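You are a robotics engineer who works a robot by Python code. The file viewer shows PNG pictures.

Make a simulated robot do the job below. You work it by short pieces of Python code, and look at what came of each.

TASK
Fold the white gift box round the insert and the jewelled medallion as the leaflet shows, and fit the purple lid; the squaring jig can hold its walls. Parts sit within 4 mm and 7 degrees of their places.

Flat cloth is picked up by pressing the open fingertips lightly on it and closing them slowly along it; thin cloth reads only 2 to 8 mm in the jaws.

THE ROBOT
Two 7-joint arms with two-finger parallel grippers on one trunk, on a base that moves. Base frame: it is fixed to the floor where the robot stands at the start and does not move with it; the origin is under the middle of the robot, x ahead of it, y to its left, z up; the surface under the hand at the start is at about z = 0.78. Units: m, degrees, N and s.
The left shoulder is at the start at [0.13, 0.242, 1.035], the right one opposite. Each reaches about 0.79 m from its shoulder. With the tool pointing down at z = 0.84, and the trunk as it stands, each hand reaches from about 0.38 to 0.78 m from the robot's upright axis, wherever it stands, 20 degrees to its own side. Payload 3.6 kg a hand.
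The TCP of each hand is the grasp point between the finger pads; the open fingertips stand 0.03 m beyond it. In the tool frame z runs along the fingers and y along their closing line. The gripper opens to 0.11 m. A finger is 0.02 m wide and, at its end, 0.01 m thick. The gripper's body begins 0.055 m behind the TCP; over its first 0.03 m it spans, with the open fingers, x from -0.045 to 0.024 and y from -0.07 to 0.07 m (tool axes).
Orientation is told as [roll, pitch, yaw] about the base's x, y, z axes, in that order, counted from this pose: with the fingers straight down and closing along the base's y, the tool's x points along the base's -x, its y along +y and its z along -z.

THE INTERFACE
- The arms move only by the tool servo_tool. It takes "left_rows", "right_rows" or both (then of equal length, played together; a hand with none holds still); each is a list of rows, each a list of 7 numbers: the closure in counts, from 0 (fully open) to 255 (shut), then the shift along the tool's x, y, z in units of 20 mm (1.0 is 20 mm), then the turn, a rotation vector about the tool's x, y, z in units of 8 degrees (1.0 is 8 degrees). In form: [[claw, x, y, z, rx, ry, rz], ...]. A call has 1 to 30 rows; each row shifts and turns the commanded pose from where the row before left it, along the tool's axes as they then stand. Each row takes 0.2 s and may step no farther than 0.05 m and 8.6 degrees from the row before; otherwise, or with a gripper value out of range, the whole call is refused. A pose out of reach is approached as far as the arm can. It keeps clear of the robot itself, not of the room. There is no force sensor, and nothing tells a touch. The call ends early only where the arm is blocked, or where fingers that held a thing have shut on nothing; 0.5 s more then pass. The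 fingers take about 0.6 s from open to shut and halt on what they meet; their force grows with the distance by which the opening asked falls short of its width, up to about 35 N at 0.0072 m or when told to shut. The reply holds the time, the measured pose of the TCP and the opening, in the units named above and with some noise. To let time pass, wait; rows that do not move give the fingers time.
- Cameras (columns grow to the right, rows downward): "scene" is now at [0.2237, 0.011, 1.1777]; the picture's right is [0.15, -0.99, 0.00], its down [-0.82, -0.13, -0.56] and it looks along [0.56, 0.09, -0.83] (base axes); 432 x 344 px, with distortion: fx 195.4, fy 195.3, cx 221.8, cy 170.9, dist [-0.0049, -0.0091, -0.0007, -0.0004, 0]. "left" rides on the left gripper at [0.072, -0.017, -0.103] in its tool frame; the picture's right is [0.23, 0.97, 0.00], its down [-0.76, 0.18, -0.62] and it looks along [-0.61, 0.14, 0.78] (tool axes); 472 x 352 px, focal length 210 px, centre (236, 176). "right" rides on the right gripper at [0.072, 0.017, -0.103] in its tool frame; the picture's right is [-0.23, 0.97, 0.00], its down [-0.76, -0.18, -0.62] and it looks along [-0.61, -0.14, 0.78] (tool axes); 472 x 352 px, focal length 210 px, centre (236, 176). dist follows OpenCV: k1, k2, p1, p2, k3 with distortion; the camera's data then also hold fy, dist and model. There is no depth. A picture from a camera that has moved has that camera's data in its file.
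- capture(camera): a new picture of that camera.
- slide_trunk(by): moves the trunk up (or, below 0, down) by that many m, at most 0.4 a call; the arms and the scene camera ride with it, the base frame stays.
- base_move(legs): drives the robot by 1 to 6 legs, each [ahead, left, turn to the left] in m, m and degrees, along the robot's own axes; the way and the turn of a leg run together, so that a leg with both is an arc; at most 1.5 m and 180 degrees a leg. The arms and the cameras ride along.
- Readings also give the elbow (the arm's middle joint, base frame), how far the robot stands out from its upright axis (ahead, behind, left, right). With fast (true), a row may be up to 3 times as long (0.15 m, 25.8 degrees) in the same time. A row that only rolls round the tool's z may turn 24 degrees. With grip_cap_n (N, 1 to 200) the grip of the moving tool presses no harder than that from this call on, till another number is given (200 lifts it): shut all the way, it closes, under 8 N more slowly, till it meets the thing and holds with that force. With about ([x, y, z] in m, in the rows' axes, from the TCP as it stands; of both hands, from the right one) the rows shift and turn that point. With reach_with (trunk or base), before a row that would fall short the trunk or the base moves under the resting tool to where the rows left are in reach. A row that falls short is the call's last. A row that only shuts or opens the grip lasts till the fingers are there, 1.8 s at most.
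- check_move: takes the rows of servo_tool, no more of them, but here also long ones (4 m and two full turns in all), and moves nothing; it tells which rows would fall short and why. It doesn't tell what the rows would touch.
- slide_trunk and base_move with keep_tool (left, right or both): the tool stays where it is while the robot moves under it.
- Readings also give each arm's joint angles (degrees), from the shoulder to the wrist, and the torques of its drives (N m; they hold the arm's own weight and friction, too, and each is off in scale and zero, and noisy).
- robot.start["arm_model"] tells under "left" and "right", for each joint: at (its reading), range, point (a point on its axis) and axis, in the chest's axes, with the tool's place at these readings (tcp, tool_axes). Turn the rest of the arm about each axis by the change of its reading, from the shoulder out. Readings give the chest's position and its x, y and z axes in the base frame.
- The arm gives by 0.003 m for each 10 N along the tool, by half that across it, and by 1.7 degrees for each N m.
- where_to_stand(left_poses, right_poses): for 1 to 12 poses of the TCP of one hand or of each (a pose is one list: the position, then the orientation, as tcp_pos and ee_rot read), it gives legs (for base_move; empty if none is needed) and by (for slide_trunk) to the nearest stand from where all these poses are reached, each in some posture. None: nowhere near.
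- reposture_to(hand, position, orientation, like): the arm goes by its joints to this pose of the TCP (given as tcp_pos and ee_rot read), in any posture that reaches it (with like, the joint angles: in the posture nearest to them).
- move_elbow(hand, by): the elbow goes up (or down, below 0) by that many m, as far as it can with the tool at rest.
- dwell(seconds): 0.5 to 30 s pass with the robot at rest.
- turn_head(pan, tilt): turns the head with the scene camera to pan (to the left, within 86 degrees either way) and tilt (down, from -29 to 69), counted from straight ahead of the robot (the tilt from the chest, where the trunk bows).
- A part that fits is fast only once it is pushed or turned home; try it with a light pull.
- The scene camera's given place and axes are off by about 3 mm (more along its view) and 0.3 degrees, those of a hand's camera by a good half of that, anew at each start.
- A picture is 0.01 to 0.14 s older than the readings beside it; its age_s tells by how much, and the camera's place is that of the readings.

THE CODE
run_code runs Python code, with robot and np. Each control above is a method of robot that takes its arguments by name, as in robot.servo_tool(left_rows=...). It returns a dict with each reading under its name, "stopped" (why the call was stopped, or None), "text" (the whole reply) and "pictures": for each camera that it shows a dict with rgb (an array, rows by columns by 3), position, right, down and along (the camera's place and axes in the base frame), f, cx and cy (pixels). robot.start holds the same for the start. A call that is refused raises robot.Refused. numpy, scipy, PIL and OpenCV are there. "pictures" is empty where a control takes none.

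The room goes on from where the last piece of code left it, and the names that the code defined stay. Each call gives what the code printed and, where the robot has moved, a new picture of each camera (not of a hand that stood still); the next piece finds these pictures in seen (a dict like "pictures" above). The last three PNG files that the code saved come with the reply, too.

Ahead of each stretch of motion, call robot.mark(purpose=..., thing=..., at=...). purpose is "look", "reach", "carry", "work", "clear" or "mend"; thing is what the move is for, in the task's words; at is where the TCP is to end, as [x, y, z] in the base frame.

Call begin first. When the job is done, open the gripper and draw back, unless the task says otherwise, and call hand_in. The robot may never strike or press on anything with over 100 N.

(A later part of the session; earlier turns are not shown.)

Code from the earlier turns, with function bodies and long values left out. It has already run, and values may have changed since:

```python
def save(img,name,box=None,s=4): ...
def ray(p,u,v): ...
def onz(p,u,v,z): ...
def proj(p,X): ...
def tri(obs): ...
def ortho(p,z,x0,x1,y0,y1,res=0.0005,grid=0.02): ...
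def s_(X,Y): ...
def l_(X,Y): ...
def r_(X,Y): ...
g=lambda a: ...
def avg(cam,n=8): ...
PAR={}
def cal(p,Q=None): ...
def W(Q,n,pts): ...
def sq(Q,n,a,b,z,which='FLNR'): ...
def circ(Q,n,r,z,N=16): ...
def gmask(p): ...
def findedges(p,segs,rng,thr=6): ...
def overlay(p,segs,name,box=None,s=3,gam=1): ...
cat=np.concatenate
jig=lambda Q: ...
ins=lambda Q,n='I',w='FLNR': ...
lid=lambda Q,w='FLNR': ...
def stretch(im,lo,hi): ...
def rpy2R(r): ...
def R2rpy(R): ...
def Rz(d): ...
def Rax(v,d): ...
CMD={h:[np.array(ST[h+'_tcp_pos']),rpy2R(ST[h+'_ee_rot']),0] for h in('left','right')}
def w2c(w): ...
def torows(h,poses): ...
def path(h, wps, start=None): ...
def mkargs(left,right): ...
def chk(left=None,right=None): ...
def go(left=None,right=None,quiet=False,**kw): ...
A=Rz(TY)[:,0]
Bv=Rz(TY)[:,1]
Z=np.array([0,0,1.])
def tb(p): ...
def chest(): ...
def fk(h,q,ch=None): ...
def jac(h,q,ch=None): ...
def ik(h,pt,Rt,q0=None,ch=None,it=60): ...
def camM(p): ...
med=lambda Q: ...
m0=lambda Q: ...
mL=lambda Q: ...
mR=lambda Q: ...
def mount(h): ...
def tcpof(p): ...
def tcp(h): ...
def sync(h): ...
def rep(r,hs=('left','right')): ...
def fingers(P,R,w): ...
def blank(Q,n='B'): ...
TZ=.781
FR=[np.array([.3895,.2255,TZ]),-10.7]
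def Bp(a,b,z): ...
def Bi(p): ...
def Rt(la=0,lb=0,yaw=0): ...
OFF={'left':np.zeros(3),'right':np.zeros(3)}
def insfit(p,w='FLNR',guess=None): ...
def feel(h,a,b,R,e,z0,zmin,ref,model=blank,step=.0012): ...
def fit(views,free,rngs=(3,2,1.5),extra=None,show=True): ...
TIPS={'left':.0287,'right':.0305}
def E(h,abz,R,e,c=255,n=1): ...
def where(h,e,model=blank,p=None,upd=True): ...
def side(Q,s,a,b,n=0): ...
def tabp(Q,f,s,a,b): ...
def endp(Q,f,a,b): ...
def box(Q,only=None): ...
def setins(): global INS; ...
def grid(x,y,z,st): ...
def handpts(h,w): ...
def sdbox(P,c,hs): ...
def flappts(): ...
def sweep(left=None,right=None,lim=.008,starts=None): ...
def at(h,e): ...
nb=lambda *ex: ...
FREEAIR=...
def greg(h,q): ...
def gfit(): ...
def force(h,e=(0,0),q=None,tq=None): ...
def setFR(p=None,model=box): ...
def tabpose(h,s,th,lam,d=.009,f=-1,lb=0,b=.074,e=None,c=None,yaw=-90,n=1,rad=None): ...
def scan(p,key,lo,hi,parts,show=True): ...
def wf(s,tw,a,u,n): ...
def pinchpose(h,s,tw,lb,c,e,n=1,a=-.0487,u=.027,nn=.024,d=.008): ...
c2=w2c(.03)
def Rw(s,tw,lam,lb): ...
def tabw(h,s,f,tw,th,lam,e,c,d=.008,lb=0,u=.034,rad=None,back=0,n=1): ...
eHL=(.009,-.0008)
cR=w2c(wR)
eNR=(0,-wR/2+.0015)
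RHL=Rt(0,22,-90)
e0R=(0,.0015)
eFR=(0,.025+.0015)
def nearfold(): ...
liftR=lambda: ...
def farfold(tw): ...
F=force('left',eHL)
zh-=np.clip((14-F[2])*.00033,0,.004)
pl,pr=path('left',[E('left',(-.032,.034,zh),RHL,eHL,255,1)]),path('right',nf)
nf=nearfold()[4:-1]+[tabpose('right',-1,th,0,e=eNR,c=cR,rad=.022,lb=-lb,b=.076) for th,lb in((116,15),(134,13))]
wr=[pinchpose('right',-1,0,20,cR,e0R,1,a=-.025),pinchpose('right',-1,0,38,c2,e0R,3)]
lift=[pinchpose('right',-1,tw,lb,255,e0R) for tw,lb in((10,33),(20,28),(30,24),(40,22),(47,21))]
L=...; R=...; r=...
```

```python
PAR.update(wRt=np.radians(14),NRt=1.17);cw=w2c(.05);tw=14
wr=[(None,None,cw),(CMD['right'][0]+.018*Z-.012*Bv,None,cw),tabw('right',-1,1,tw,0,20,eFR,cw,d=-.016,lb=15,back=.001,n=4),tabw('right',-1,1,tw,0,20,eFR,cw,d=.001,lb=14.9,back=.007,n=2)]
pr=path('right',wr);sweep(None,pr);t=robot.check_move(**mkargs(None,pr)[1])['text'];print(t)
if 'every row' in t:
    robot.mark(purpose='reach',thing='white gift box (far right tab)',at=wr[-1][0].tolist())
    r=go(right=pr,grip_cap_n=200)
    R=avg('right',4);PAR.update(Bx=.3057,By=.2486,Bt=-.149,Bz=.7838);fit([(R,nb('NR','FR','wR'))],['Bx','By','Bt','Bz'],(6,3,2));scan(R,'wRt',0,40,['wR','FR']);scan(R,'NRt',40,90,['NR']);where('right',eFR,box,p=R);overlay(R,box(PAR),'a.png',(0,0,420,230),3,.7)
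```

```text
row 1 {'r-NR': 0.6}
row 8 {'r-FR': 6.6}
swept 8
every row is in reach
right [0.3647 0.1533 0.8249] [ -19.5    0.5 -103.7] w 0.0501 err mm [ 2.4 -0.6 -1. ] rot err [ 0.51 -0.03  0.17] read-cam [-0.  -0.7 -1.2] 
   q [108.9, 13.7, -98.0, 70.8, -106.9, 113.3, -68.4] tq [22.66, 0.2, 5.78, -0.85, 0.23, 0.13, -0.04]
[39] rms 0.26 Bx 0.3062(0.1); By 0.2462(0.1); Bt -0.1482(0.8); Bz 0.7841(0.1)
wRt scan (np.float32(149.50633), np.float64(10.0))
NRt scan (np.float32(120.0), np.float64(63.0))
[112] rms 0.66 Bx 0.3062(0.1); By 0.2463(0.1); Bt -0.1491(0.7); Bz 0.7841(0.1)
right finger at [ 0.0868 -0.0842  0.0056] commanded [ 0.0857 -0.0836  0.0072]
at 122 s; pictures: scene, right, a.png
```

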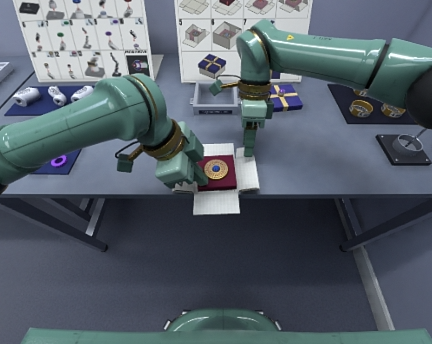

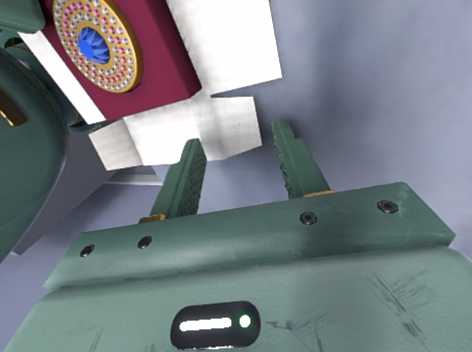

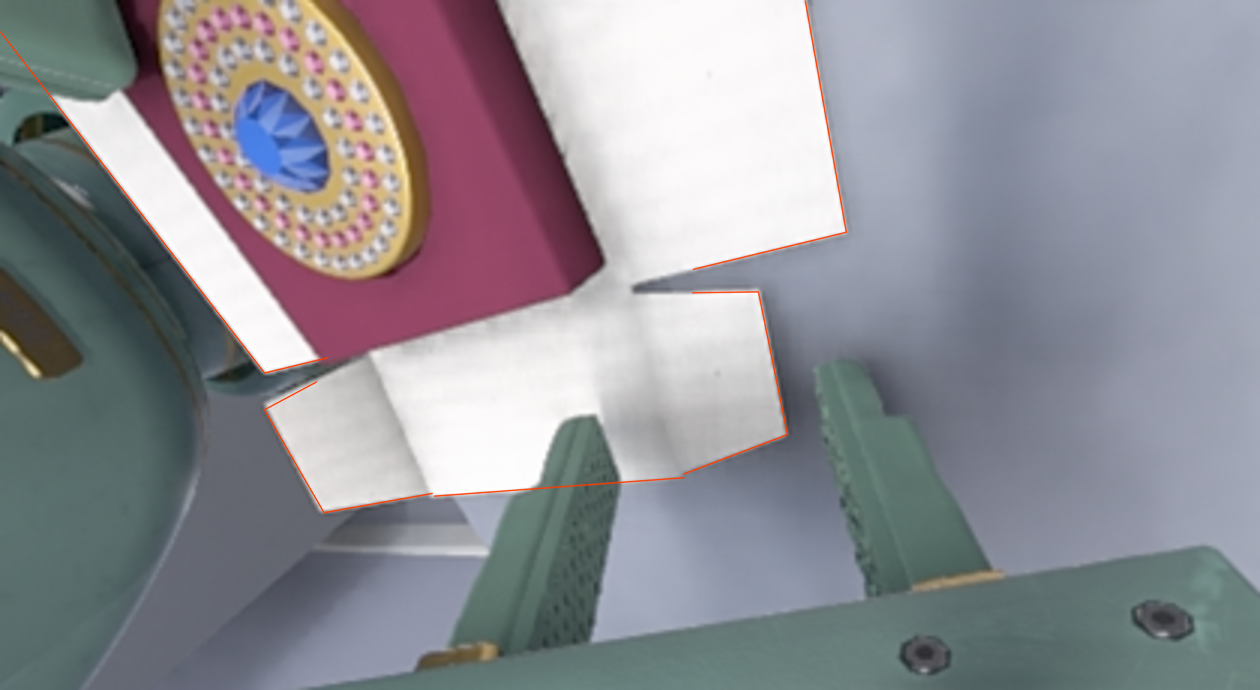

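```python
tw=12
T=lambda th,lam,**k:tabw('right',-1,1,tw,th,lam,eFR,cw,**k)
f1=[T(0,20,d=.0047,lb=12.8,back=.003),T(0,20,d=.0047,lb=12.8,back=-.0015)]+[T(th,lam,d=d,lb=lb,back=-.0018) for th,lam,d,lb in((12,20,.005,14),(28,19,.0065,16),(46,14,.008,19))]
f2=[T(th,lam,d=.009,lb=lb,back=-.001) for th,lam,lb in((64,8,23),(82,3,26))]+[T(th,0,rad=.023,lb=26,back=-.001,u=.032) for th in(100,118,136)]
sweep(None,path('right',f1+f2),lim=.01)
robot.mark(purpose='work',thing='white gift box (far right tab)',at=f2[-1][0].tolist())
r=go(right=path('right',f1));print(force('right',eFR))
R=avg('right',2);fit([(R,nb('FR'))],['Bx','By','Bt','Bz'],(6,3,2));scan(R,'FRt',0,70,['FR'])
overlay(R,box(PAR),'a.png',(60,0,420,230),3,.7)
```

```text
row 1 {'r-FR': 1.2}
row 2 {'r-FR': 0.4}
row 3 {'r-FR': 0.5}
row 4 {'r-FR': 3.1}
row 5 {'r-FR': 8.6}
swept 10
right [0.3395 0.1572 0.84  ] [ -13.6    6.6 -103.5] w 0.0498 err mm [ 0.6 -0.3 -0. ] rot err [ 0.1  -0.2  -0.21] read-cam [ 1.6 -0.1 -2.3] 
   q [107.6, 22.2, -92.1, 87.3, -108.5, 105.6, -57.2] tq [19.99, -0.7, 5.88, -0.54, 0.82, 0.31, -0.08]
[ 2.  -1.2  1.6]
[46] rms 0.7 Bx 0.3077(1.0); By 0.2465(0.1); Bt -0.1942(2.0); Bz 0.7887(0.6)
FRt scan (np.float32(70.45616), np.float64(47.0))
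at 123 s; pictures: scene, right, a.png
```

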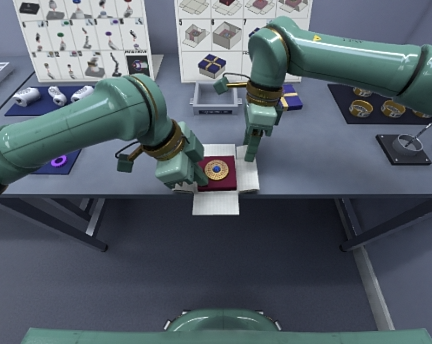

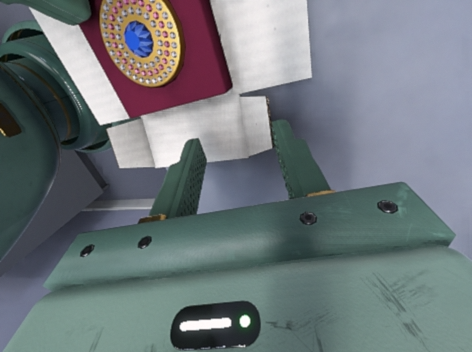

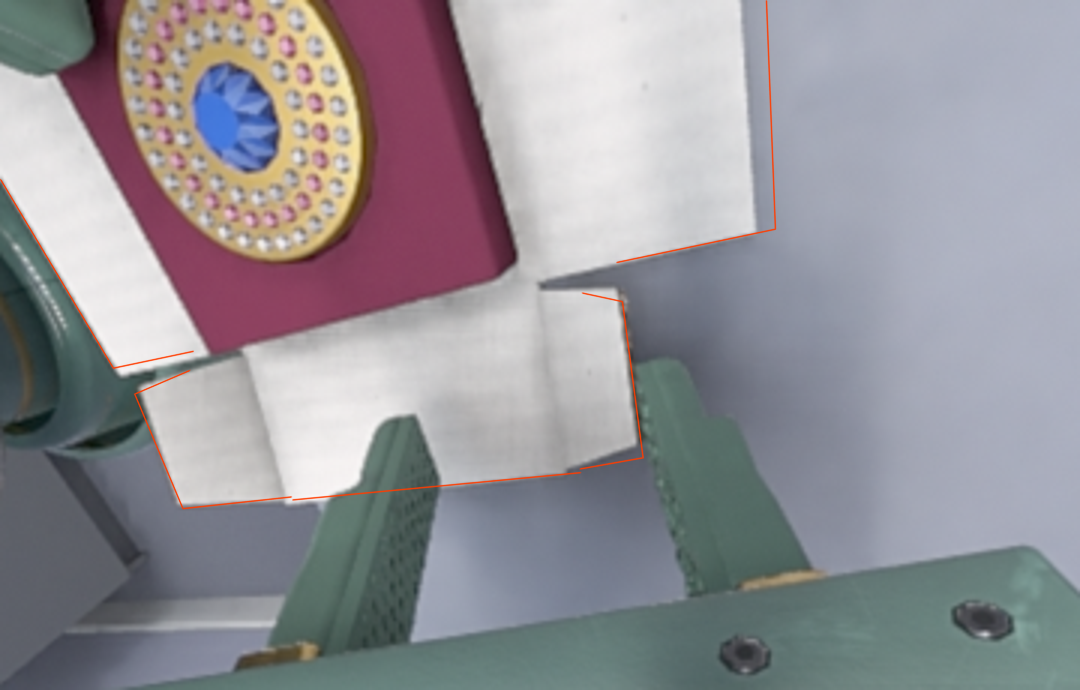

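```python
L=avg('left',4);PAR.update(Bx=.3008,By=.2476,Bt=-.18,Bz=.7815);fit([(L,nb('FR','NR','wR'))],['Bx','By','Bt','Bz'],(10,6,3,2));fit([(L,nb('FR','NR','wR'))],['Bx','By','Bt','Bz','wLt','FLt','NLt'],(3,2));insfit(L,'FNR',INS[:2])
overlay(L,cat([box(PAR),ins(PAR,'K')]),'b.png',(100,0,460,230),3,.6)
PAR.update(Bx=PAR['Bx']+.003,By=PAR['By']-.002,Bz=.784);fit([(R,nb('FR'))],['Bx','By','Bt','Bz'],(6,3,2));scan(R,'FRt',0,70,['FR']);where('right',eFR,box,p=R,upd=False);insfit(R,'FNR',INS[:2])
overlay(R,cat([box(PAR),ins(PAR,'K')]),'a.png',(60,0,420,230),3,.7)
```

```text
[168] rms 0.94 Bx 0.2996(0.1); By 0.2459(0.0); Bt -0.1790(0.6); Bz 0.7822(0.1)
[180] rms 0.79 Bx 0.2992(0.1); By 0.2453(0.1); Bt -0.1838(0.9); Bz 0.7821(0.1); wLt 0.2363(2.3); FLt 0.8835(5.7); NLt 1.2342(3.5)
[52] rms 0.34 Kx 0.2990(0.1); Ky 0.2436(0.2); Kt -0.1508(2.9); Kz 0.8011(0.1)
insert in blank [ 0.0001 -0.0017  0.019 ] 1.8936554750784855
[48] rms 0.79 Bx 0.3031(0.1); By 0.2461(0.1); Bt -0.1864(1.3); Bz 0.7859(0.2)
FRt scan (np.float32(88.258835), np.float64(39.0))
[63] rms 1.02 Bx 0.3031(0.1); By 0.2463(0.1); Bt -0.1886(1.2); Bz 0.7855(0.2)
right finger at [ 0.0715 -0.0776  0.0213] commanded [ 0.0669 -0.0805  0.0216]
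[43] rms 0.26 Kx 0.3023(0.1); Ky 0.2438(0.1); Kt -0.1513(2.5); Kz 0.8018(0.2)
insert in blank [-0.0003 -0.0026  0.0163] 2.1395917540222475
at 123 s; pictures: b.png, a.png
```

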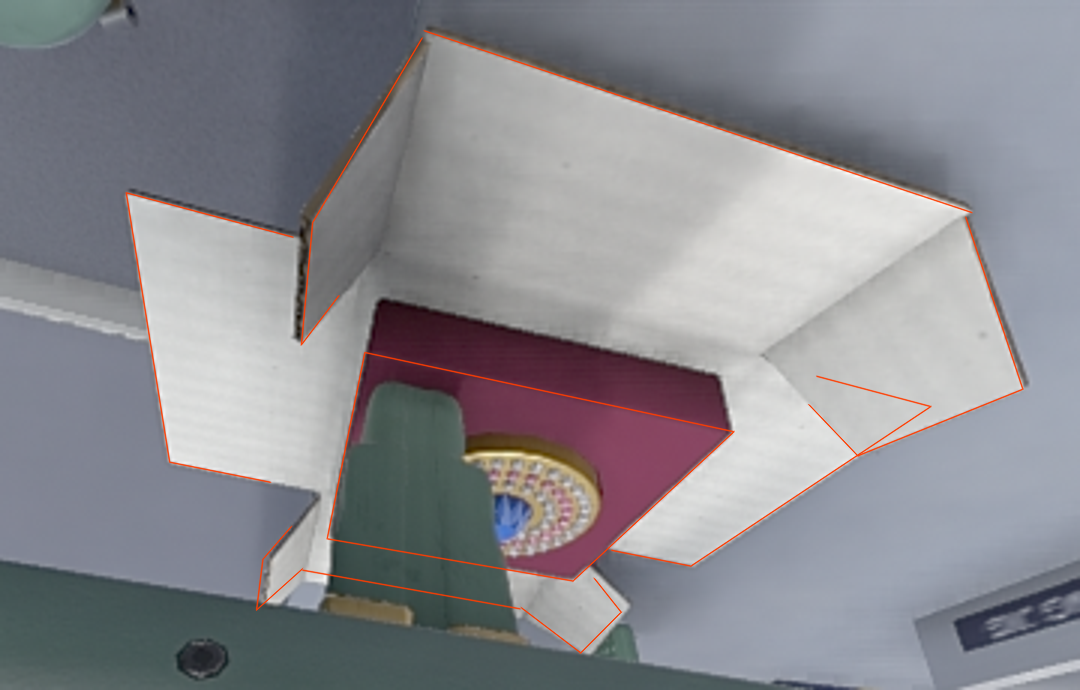

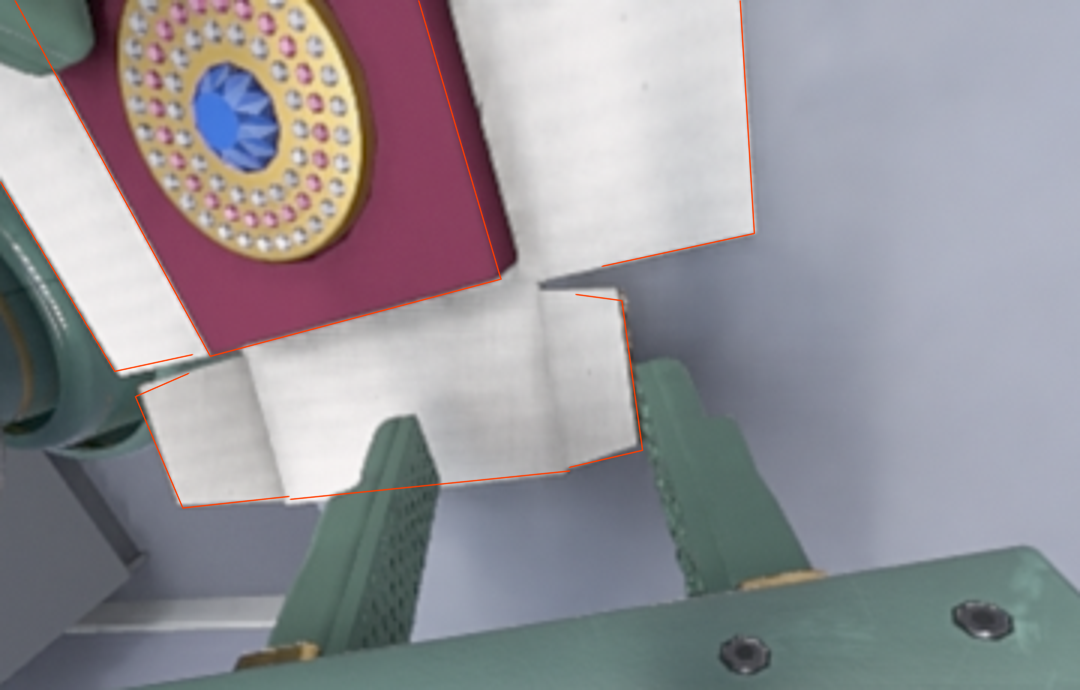

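```python
PAR['wRt']=np.radians(16);fit([(R,box)],['Bx','By','Bt','Bz','wRt','FRt','NRt'],(6,3,2));insfit(R,'FNR',INS[:2]);setins()
FR[0]=np.array([PAR['Bx'],PAR['By']-.001,TZ]);FR[1]=np.degrees(PAR['Bt']);where('right',eFR,box,p=R)
tw=15
f2=[T(th,lam,d=.009,lb=lb,back=-.001) for th,lam,lb in((52,11,24),(68,6,27),(84,2,29))]+[T(th,0,rad=.023,lb=29,back=-.001,u=.032) for th in(100,118,136)]
pr=path('right',f2);sweep(None,pr,lim=.006)
r=go(right=pr);print(force('right',eFR))
R=avg('right',2);fit([(R,nb('FR'))],['Bx','By','Bt','Bz','wRt'],(6,3,2));scan(R,'FRt',90,160,['FR'])
overlay(R,box(PAR),'a.png',(60,0,420,230),3,.7)
```

```text
[69] rms 0.53 Bx 0.3027(0.1); By 0.2451(0.2); Bt -0.1789(1.8); Bz 0.7827(0.4); wRt 0.2793(6.5); FRt 0.7391(8.0); NRt 1.0656(74.3)
[40] rms 0.23 Kx 0.3108(0.1); Ky 0.2438(0.1); Kt -0.1528(2.4); Kz 0.8102(0.2)
insert in blank [0.0082 0.0002 0.0275] 1.4932206878064107
[68] rms 0.54 Bx 0.3027(0.1); By 0.2451(0.1); Bt -0.1789(0.9); Bz 0.7827(0.1)
right finger at [ 0.0709 -0.077   0.0241] commanded [ 0.0692 -0.0754  0.0216]
row 1 {'r-FR': 0.2}
row 2 {'r-FR': 0.5}
row 3 {'r-FR': 0.9}
swept 6
right [0.2935 0.1635 0.8345] [   0.2   14.2 -100. ] w 0.0503 err mm [ 1.3  1.3 -1.5] rot err [ 0.21 -0.2   0.17] read-cam [-0.4 -0.3 -2.4] 
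   q [103.0, 33.3, -87.7, 113.0, -118.8, 92.4, -39.1] tq [17.69, 0.06, 5.85, -0.44, 0.34, 0.0, -0.07]
[0.9 0.  1.3]
[42] rms 0.33 Bx 0.3032(0.1); By 0.2460(0.1); Bt -0.1809(1.4); Bz 0.7847(0.2); wRt 0.0274(6.5)
FRt scan (np.float32(91.36851), np.float64(140.0))
at 125 s; pictures: scene, right, a.png
```

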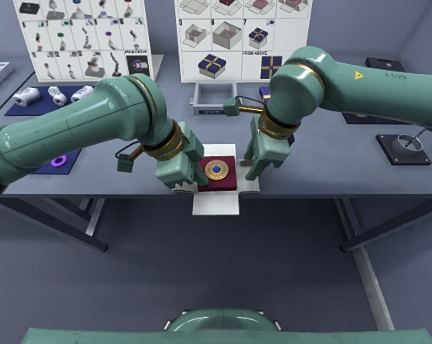

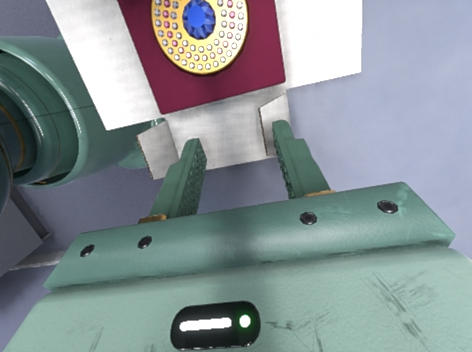

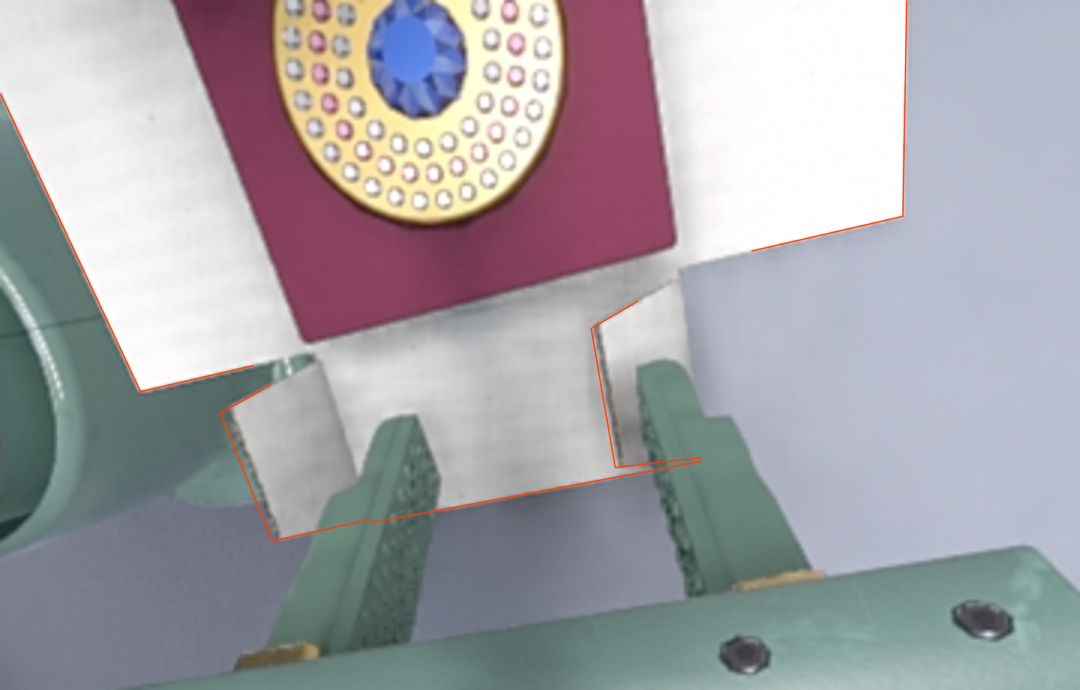

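```python
INS=[0,-.0017,1.9]
EO={'left':-.0008,'right':.0015};SD={'left':1,'right':-1}
def wallpose(h,th,lam,d=.01,w=.03,rad=None,back=0,n=1,a=0):
    s=SD[h];t=np.radians(th);l=np.radians(lam)
    if rad is None:b=.05+.0495*np.cos(t)+.0016*np.sin(t)-d*np.sin(l);z=.0016+.0495*np.sin(t)-.0016*np.cos(t)-d*np.cos(l)
    else:b=.05+rad*np.cos(t)+.0016*np.sin(t);z=.0016+rad*np.sin(t)-.0016*np.cos(t)
    return E(h,(a,s*(b+back),z),Rt(0,s*lam),(0,s*w/2+EO[h]),w2c(w),n)
JP=np.array([PAR['Jx'],PAR['Jy'],TZ]);dJ=JP-FR[0]+[0,0,.033];print(Bi(JP))
cp,cR_=chest()
for adv in(.06,.09,.12):
    ch=(cp+adv*A,cR_);print(adv)
    for h in('left','right'):
        a=wallpose(h,12,22);b=wallpose(h,65,25,.022,0)
        print(h,*[ik(h,p,R,ch=ch,it=100)[:2] for p,R in((a[0],a[1]),(b[0],b[1]),(b[0]+dJ,b[1]))])
    print(ik('left',JP+[0,0,.10],Rt(0,0,-90),ch=ch,it=100)[:2],ik('right',JP+[0,0,.11],Rt(0,0,-10),ch=ch,it=100)[:2],ik('right',JP+[0,0,.11],Rt(0,0,-90),ch=ch,it=100)[:2])
```

```text
[0.2834 0.0031 0.    ]
0.06
left (array([ 90.,  50., -79., 133., 108., -87., 107.]), np.float64(0.0)) (array([ 92.,  48., -79., 133., 109., -85., 108.]), np.float64(0.0)) (array([  95.,   13.,  -56.,   48.,  118., -111.,   67.]), np.float64(0.0))
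right (array([ 107.,   42.,  -99.,  129., -115.,   72., -114.]), np.float64(0.0)) (array([ 108.,   41.,  -96.,  129., -112.,   71., -112.]), np.float64(0.0)) (array([ 109.,    7.,  -94.,   38.,  -91.,   92., -172.]), np.float64(8.3))
(array([ 110.,  -19.,  -59.,    4.,   98., -115.,  -28.]), np.float64(12.6)) (array([ 115.,  -22., -114.,    8.,  -98.,  112., -172.]), np.float64(36.0)) (array([ 114.,  -20., -108.,   10., -105.,  112.,  -98.]), np.float64(32.1))
0.09
left (array([ 89.,  51., -81., 139., 105., -87., 112.]), np.float64(0.0)) (array([ 92.,  50., -80., 139., 107., -85., 113.]), np.float64(0.0)) (array([  94.,   20.,  -61.,   63.,  121., -108.,   74.]), np.float64(0.0))
right (array([ 107.,   43.,  -99.,  135., -119.,   72., -108.]), np.float64(0.0)) (array([ 108.,   41.,  -97.,  135., -116.,   71., -106.]), np.float64(0.0)) (array([ 110.,   16.,  -93.,   56.,  -92.,   87., -169.]), np.float64(0.0))
(array([ 106.,   -5.,  -74.,   37.,  118., -122.,   -7.]), np.float64(0.0)) (array([ 116.,  -18., -109.,   17., -103.,  110., -171.]), np.float64(10.4)) (array([ 114.,  -23., -106.,    7., -109.,  114.,  -99.]), np.float64(5.5))
0.12
left (array([ 89.,  52., -82., 144., 103., -87., 118.]), np.float64(7.1)) (array([ 92.,  50., -81., 144., 104., -85., 119.]), np.float64(7.4)) (array([  94.,   26.,  -65.,   75.,  123., -105.,   79.]), np.float64(0.0))
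right (array([ 107.,   43., -100.,  141., -123.,   73., -101.]), np.float64(0.0)) (array([ 108.,   41.,  -97.,  141., -120.,   71.,  -99.]), np.float64(0.0)) (array([ 110.,   21.,  -94.,   69.,  -93.,   83., -160.]), np.float64(0.0))
(array([ 107.,    3.,  -80.,   54.,  125., -120.,    3.]), np.float64(0.0)) (array([ 119.,   -8., -106.,   42., -103.,  105., -156.]), np.float64(0.0)) (array([ 117.,   -8., -102.,   42., -108.,  107.,  -77.]), np.float64(0.0))
at 125 s; pictures: none, as the robot has not moved
```

```python
L=avg('left',4);PAR.update(Bx=.2992,By=.2453,Bt=-.182,Bz=.7821);where('left',eHL,nb('FR','NR','wR'),p=L);OFF['left'][2]+=.0045
PAR.update(Bx=.3032,By=.246,Bt=-.181,Bz=.7845);where('right',eFR,box,p=R)
print(OFF)
PAR.update(wRt=np.radians(13),FRt=np.radians(69))
tw=12
up=lambda x,v,n=1:(x[0]+np.array(v),x[1],x[2],n)
wr=[T(100,0,rad=.024,lb=27),T(70,0,d=.002,lb=27),T(70,0,d=-.024,lb=27),up(wallpose('right',12,22,.0,back=.006),[0,0,.042]),wallpose('right',12,22,.0,back=.007,n=3)]
wl=[(None,None,None,2),E('left',(-.03,.034,.058),RHL,eHL,255,1),up(wallpose('left',12,22,.0,back=.006),[0,0,.042]),wallpose('left',12,22,.0,back=.007,n=3)]
pl,pr=path('left',wl),path('right',wr);sweep(pl,pr);chk(pl,pr)
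```

```text
[182] rms 0.81 Bx 0.2991(0.0); By 0.2452(0.0); Bt -0.1865(0.5); Bz 0.7821(0.0)
left finger at [-0.032   0.0354  0.021 ] commanded [-0.0326  0.0364  0.0147]
[65] rms 0.83 Bx 0.3036(0.1); By 0.2455(0.1); Bt -0.1768(1.1); Bz 0.7835(0.2)
right finger at [ 0.031  -0.0752  0.024 ] commanded [ 0.0316 -0.0765  0.0262]
{'left': array([-0.0049,  0.0025,  0.0002]), 'right': array([-0.0004, -0.0001,  0.0024])}
row 1 {'l-insert': -2.9, 'l-NL': 7.4, 'r-FR': 2.9}
row 2 {'l-insert': -2.9, 'l-NL': 7.4, 'r-FR': 0.6}
row 3 {'l-insert': 1.6, 'r-FR': 3.6}
swept 19
every row is in reach
at 125 s; pictures: scene
```

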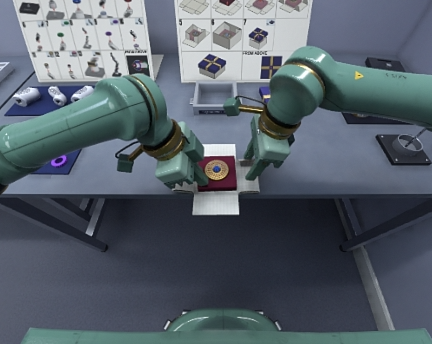

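```python
wr[-1]=wallpose('right',12,22,-.002,back=.008,n=3);wl[-1]=wallpose('left',12,22,-.002,back=.008,n=3)
robot.mark(purpose='reach',thing='white gift box (side walls)',at=wr[-1][0].tolist())
r=go(path('left',wl),path('right',wr))
for h in('left','right'):FREEAIR[h].append((r[h+'_joint angles'],r[h+'_joint torques']))
gfit()
eW={h:(0,SD[h]*.015+EO[h]) for h in SD}
S=avg('scene');PAR['Bz']=.7826;fit([(S,box)],['Bx','By','Bt','wLt','wRt'],(4,2,1.5));FR[0]=np.array([PAR['Bx'],PAR['By'],TZ]);FR[1]=np.degrees(PAR['Bt']);overlay(S,box(PAR),'c.png',(140,120,300,230),7,.7)
L=avg('left',4);fit([(L,box)],['Bx','By','Bt','Bz','wLt','NLt','FLt'],(8,4,2));where('left',eW['left'],box,p=L);overlay(L,box(PAR),'a.png',(0,0,400,230),3,.6)
R=avg('right',4);fit([(R,box)],['Bx','By','Bt','Bz','wRt','NRt','FRt'],(8,4,2));where('right',eW['right'],box,p=R);overlay(R,box(PAR),'b.png',(72,0,472,230),3,.7)
```

```text
left [0.3177 0.348  0.8253] [-22.2   0.1 -10.5] w 0.03 err mm [ 0.7 -2.8  0. ] rot err [-0.22  0.15 -0.23] read-cam [ 1.6 -0.7 -0.8] 
   q [91.9, 48.1, -77.6, 120.1, 114.5, -89.0, 96.4] tq [13.29, 1.69, 6.75, 0.92, 0.05, 0.28, 0.03]
right [0.2846 0.1396 0.8246] [ 22.2  -0.  -10.1] w 0.0299 err mm [ 1.1 -0.1 -3.4] rot err [ 0.15 -0.06  0.18] read-cam [ 0.1 -0.  -1.6] 
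   q [104.3, 42.3, -92.6, 117.0, -110.1, 77.3, -129.2] tq [18.1, 0.3, 6.4, -0.14, 0.13, -0.13, 0.0]
left [2.2205 1.3556 0.7691] 0.978382227391622
right [2.7688 1.3502 0.9332] 0.9019200187516578
[77] rms 0.75 Bx 0.3022(0.2); By 0.2449(0.2); Bt -0.1837(2.8); wLt 0.2097(23.1); wRt 0.4011(22.0)
[101] rms 0.92 Bx 0.3018(0.2); By 0.2454(0.2); Bt -0.1874(1.2); Bz 0.7833(0.2); wLt 0.2351(7.6); NLt 1.1857(6.3); FLt 1.0535(52.1)
[99] rms 0.84 Bx 0.3018(0.1); By 0.2454(0.1); Bt -0.1876(1.0); Bz 0.7833(0.1)
left finger at [-0.0035  0.106   0.0115] commanded [0.0002 0.1068 0.0122]
[125] rms 0.78 Bx 0.3020(0.2); By 0.2467(0.2); Bt -0.1819(0.9); Bz 0.7834(0.1); wRt 0.1923(7.4); NRt 1.1705(5.2); FRt 1.3352(27.2)
[124] rms 0.8 Bx 0.3020(0.1); By 0.2467(0.1); Bt -0.1820(0.8); Bz 0.7834(0.1)
right finger at [ 0.0023 -0.1098  0.0103] commanded [ 0.0012 -0.1081  0.0122]
at 130 s; pictures: scene, right, left, c.png, a.png, b.png
```

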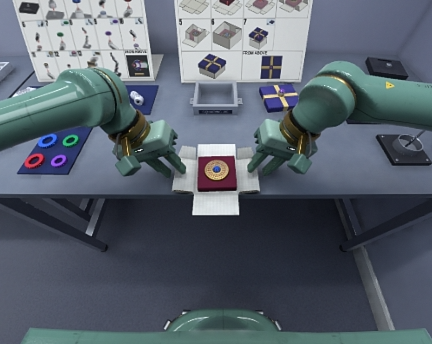

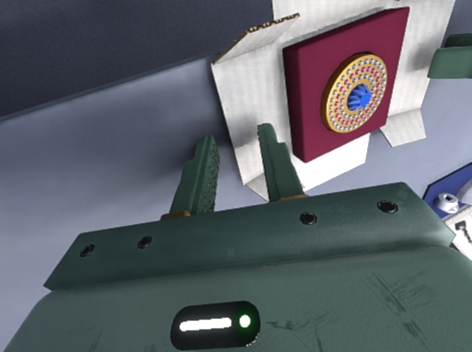

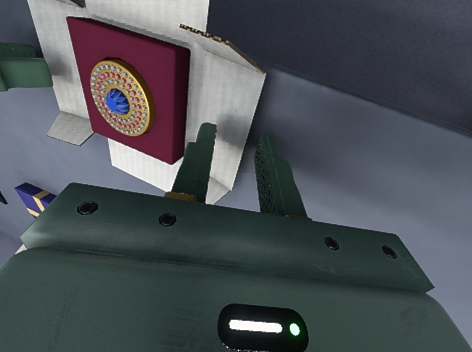

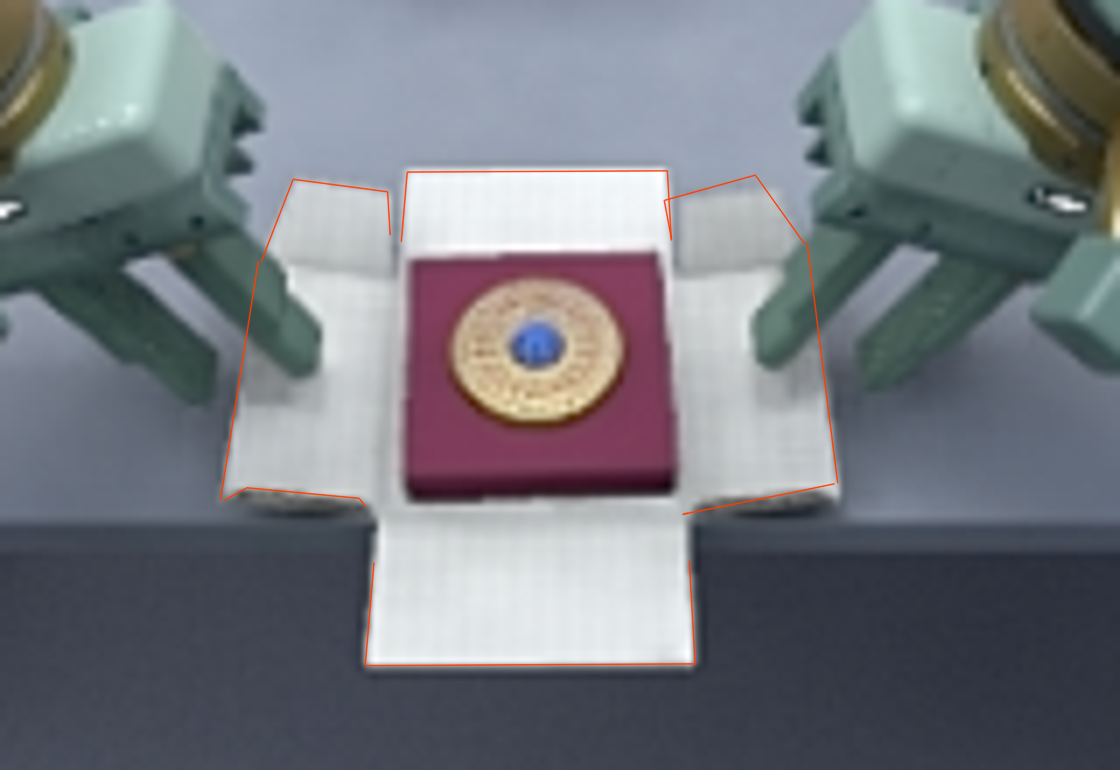

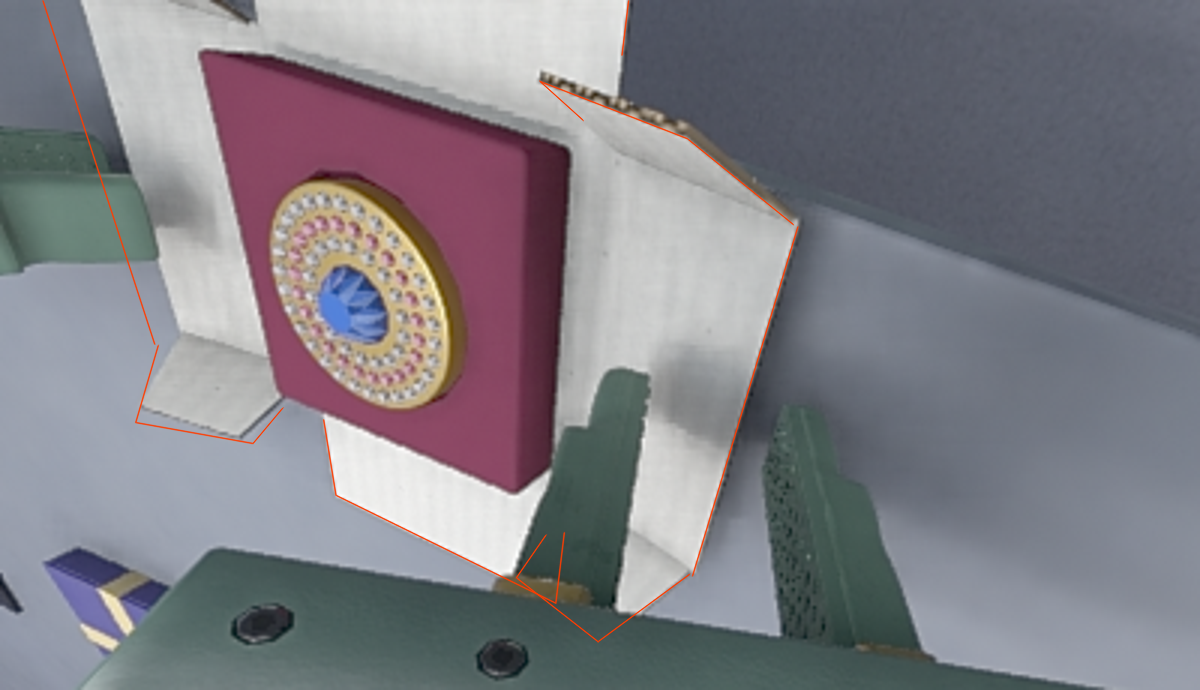

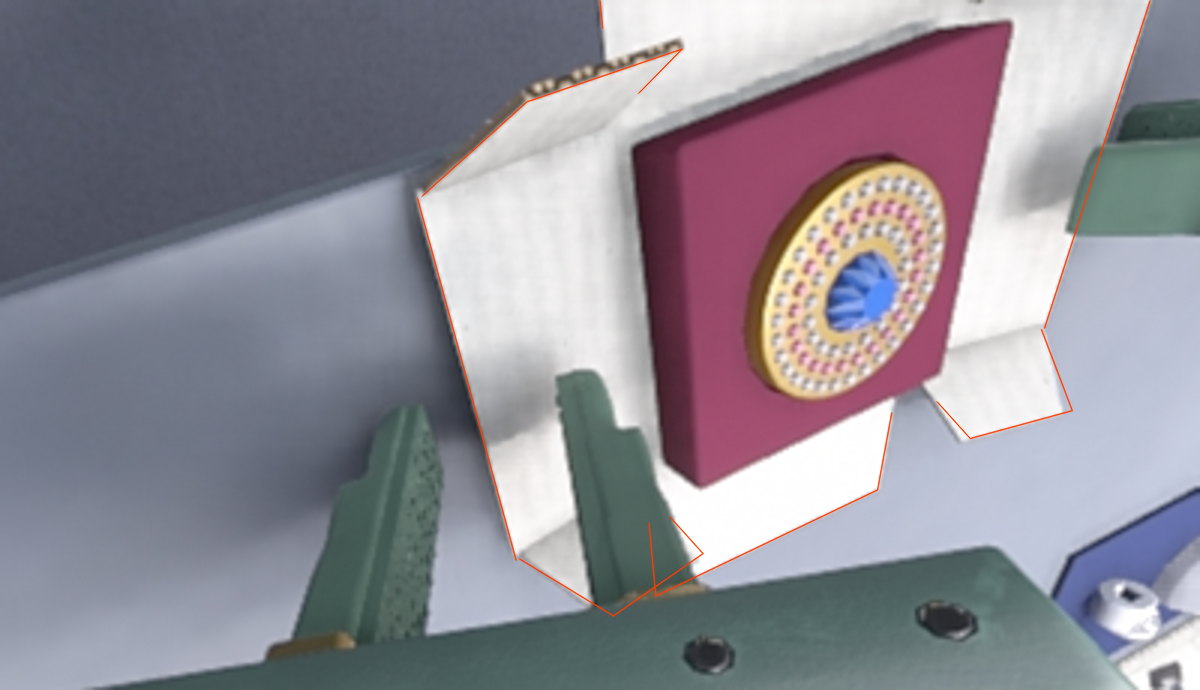

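```python
PAR.update(dLx=0,dLy=0,dLz=0,dLt=0,dRx=0,dRy=0,dRz=0,dRt=0,ia=0,ib=-.0017,it=.03)
def shifted(Q,k): 
    Q=dict(Q)
    for c in 'xyzt':Q['B'+c]+=Q[k+c]
    q=W(Q,'B',[Q['ia'],Q['ib'],Q['Bz']+.0178]);Q.update(Kx=q[0],Ky=q[1],Kz=q[2],Kt=Q['Bt']+Q['it']);return Q
def insm(Q,w,bot): return cat([ins(Q,'K',w)]+([sq(Q,'K',Q['Ia'],Q['Ib'],Q['Kz']-.0178,bot)] if bot else []))
def joint(L,R,free,rngs=(6,3,2),parts=None,iw=(('FR','NL'),('FL','NR'))):
    mk=lambda k,i:(lambda Q:cat([box(shifted(Q,k),parts),insm(shifted(Q,k),*iw[i])]))
    global ML,MR
    ML,MR=mk('dL',0),mk('dR',1)
    fit([(L,ML),(R,MR)],['Bx','By','Bz','Bt','dLx','dLy','dLz','dLt','ia','ib','it']+free,rngs)
def fing(h,p,e,upd=True):
    Q=shifted(PAR,'dL' if h=='left' else 'dR');P,R=tcpof(p);v=np.array([e[0],e[1],TIPS[h]]);q=Rz(np.degrees(Q['Bt'])).T@(P+R@v-[Q['Bx'],Q['By'],Q['Bz']-.0016])
    c=Bi(CMD[h][0]+CMD[h][1]@v);print(h,'finger at',q,'commanded',c-OFF[h])
    if upd:OFF[h]=c-q
PAR.update(wRt=.22,wLt=.22,FLt=.89,FRt=1.22)
joint(L,R,['wLt','wRt','FLt','FRt','NLt','NRt']);fing('left',L,eW['left']);fing('right',R,eW['right'])
overlay(L,ML(PAR),'a.png',(0,0,400,230),3,.6);overlay(R,MR(PAR),'b.png',(72,0,472,230),3,.7)
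def both(f): return [path(h,f(h)) for h in('left','right')]
F1=lambda h:[wallpose(h,12,22,.0075,back=.003),wallpose(h,12,22,.0075,back=-.001)]+[wallpose(h,th,22,d,back=-.0015) for th,d in((20,.009),(30,.012),(40,.016))]
F2=lambda h:[wallpose(h,th,lam,d,back=-.001) for th,lam,d in((52,24,.018),(64,26,.016))]+[wallpose(h,th,lam,rad=.036,back=-.001) for th,lam in((78,28),(92,30))]
sweep(*both(lambda h:F1(h)+F2(h)),lim=.012);chk(*both(lambda h:F1(h)+F2(h)))
```

```text
[203, 208] rms 0.74 Bx 0.3017(0.1); By 0.2482(0.1); Bz 0.7835(0.1); Bt -0.1799(1.3); dLx -0.0002(0.1); dLy -0.0031(0.1); dLz 0.0003(0.1); dLt -0.0064(1.6); ia 0.0000(0.1); ib -0.0018(0.1); it 0.0290(1.7); wLt 0.2161(2.2); wRt 0.1668(2.3); FLt 0.8717(11.4); FRt 1.1720(10.2); NLt 1.1952(4.1); NRt 1.1830(3.8)
left finger at [-0.0032  0.1065  0.0112] commanded [-0.0035  0.106   0.0115]
right finger at [ 0.0026 -0.1112  0.0103] commanded [ 0.0023 -0.1098  0.0103]
row 1 {'l-wL': 6.8, 'r-wR': 1.2}
row 2 {'l-wL': 3.0, 'r-insert': 9.9, 'r-wR': 0.3}
row 3 {'l-wL': 0.8, 'r-insert': 9.6, 'r-wR': 0.4}
row 4 {'l-wL': 0.9, 'r-insert': 10.6, 'r-wR': 0.8}
row 5 {'l-wL': 0.8, 'r-wR': 6.3}
row 6 {'l-wL': 5.5, 'r-wR': 11.3}
swept 9
every row is in reach
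at 130 s; pictures: scene, a.png, b.png
```

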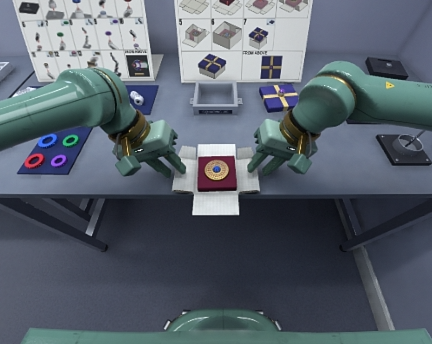

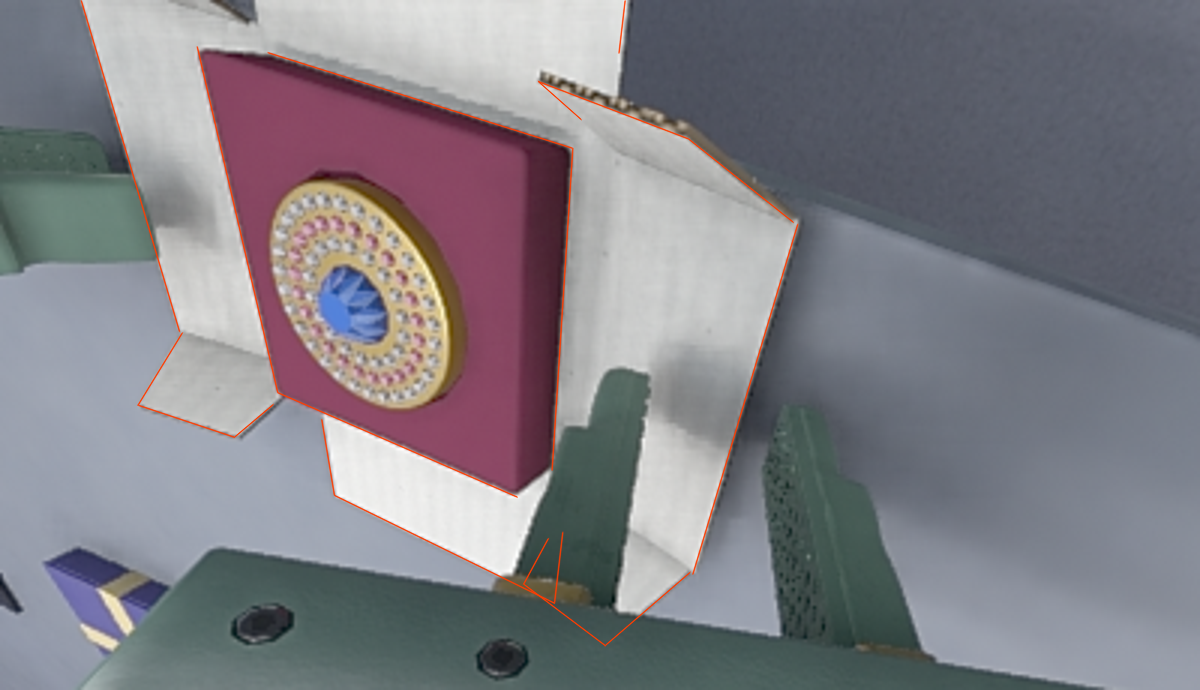

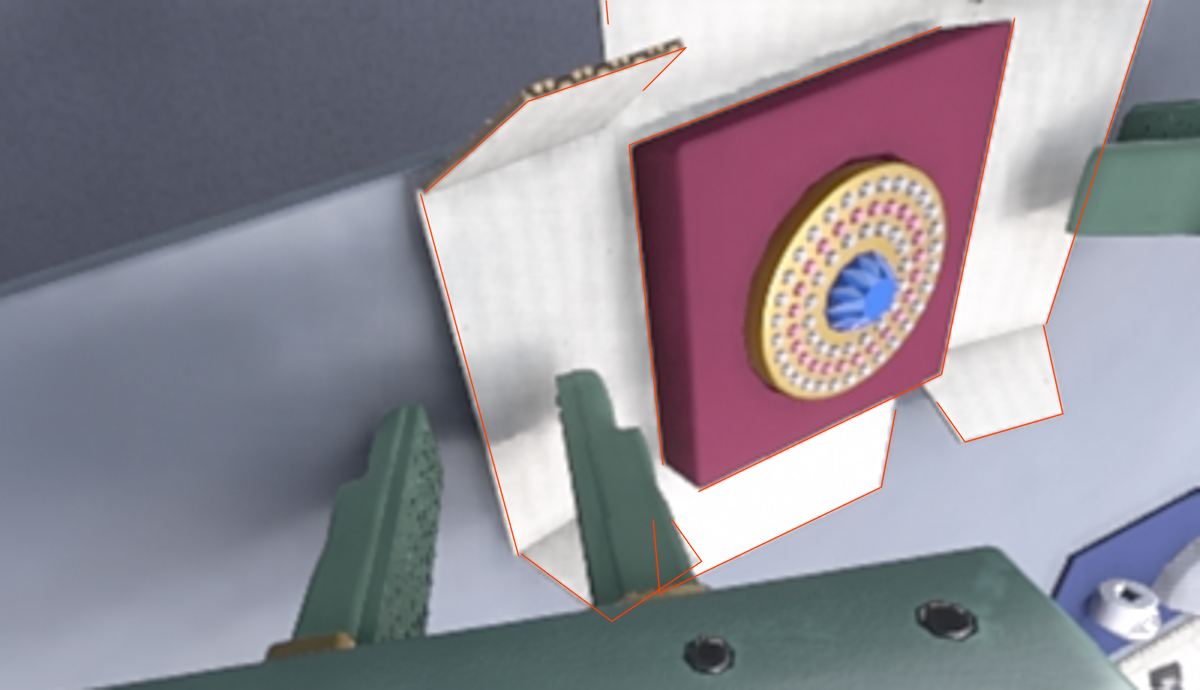

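```python
OFF['right'][1]-=.001
robot.mark(purpose='work',thing='white gift box (side walls)',at=F2('right')[-1][0].tolist())
r=go(*both(F1));print(force('left',eW['left']),force('right',eW['right']))
L=avg('left',2);R=avg('right',2);S=avg('scene',2)
PAR.update(wRt=.68,wLt=.68)
joint(L,R,['wLt','wRt'],(10,6,3,2));fing('left',L,eW['left'],False);fing('right',R,eW['right'],False)
overlay(L,ML(PAR),'a.png',(0,0,400,230),3,.6);overlay(R,MR(PAR),'b.png',(72,0,472,230),3,.7);overlay(S,None,'c.png',(140,120,300,230),6,.7)
```

```text
left [0.3159 0.324  0.8307] [-22.1   0.3 -10.5] w 0.0304 err mm [ 0.3 -1.6 -0.7] rot err [-0.06  0.28  0.02] read-cam [1.7 0.3 1.7] 
   q [93.7, 43.6, -78.4, 118.5, 114.3, -89.5, 99.8] tq [13.65, 0.73, 7.8, 0.73, 0.1, 0.4, 0.05]
right [0.2857 0.169  0.8331] [ 22.2  -0.1 -10.1] w 0.03 err mm [-0.5  0.5 -2. ] rot err [ 0.14 -0.12  0.47] read-cam [ 2.5 -0.2 -1.8] 
   q [105.0, 37.3, -91.8, 116.1, -111.1, 78.2, -125.0] tq [17.36, -0.12, 6.53, -0.11, 0.14, -0.34, -0.02]
[ 0.2  0.5 -1.3] [ 0.2 -0.8  0.2]
[173, 177] rms 0.91 Bx 0.3013(0.1); By 0.2507(0.1); Bz 0.7826(0.1); Bt -0.1814(0.8); dLx 0.0004(0.1); dLy -0.0030(0.1); dLz -0.0001(0.2); dLt -0.0063(1.2); ia -0.0001(0.1); ib -0.0022(0.1); it 0.0317(1.7); wLt 0.7634(3.0); wRt 0.6711(3.2)
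left finger at [-0.0004  0.08    0.0178] commanded [0.     0.0815 0.0174]
right finger at [-0.0005 -0.0845  0.0197] commanded [ 0.     -0.0815  0.0174]
at 131 s; pictures: scene, right, left, a.png, b.png, c.png
```

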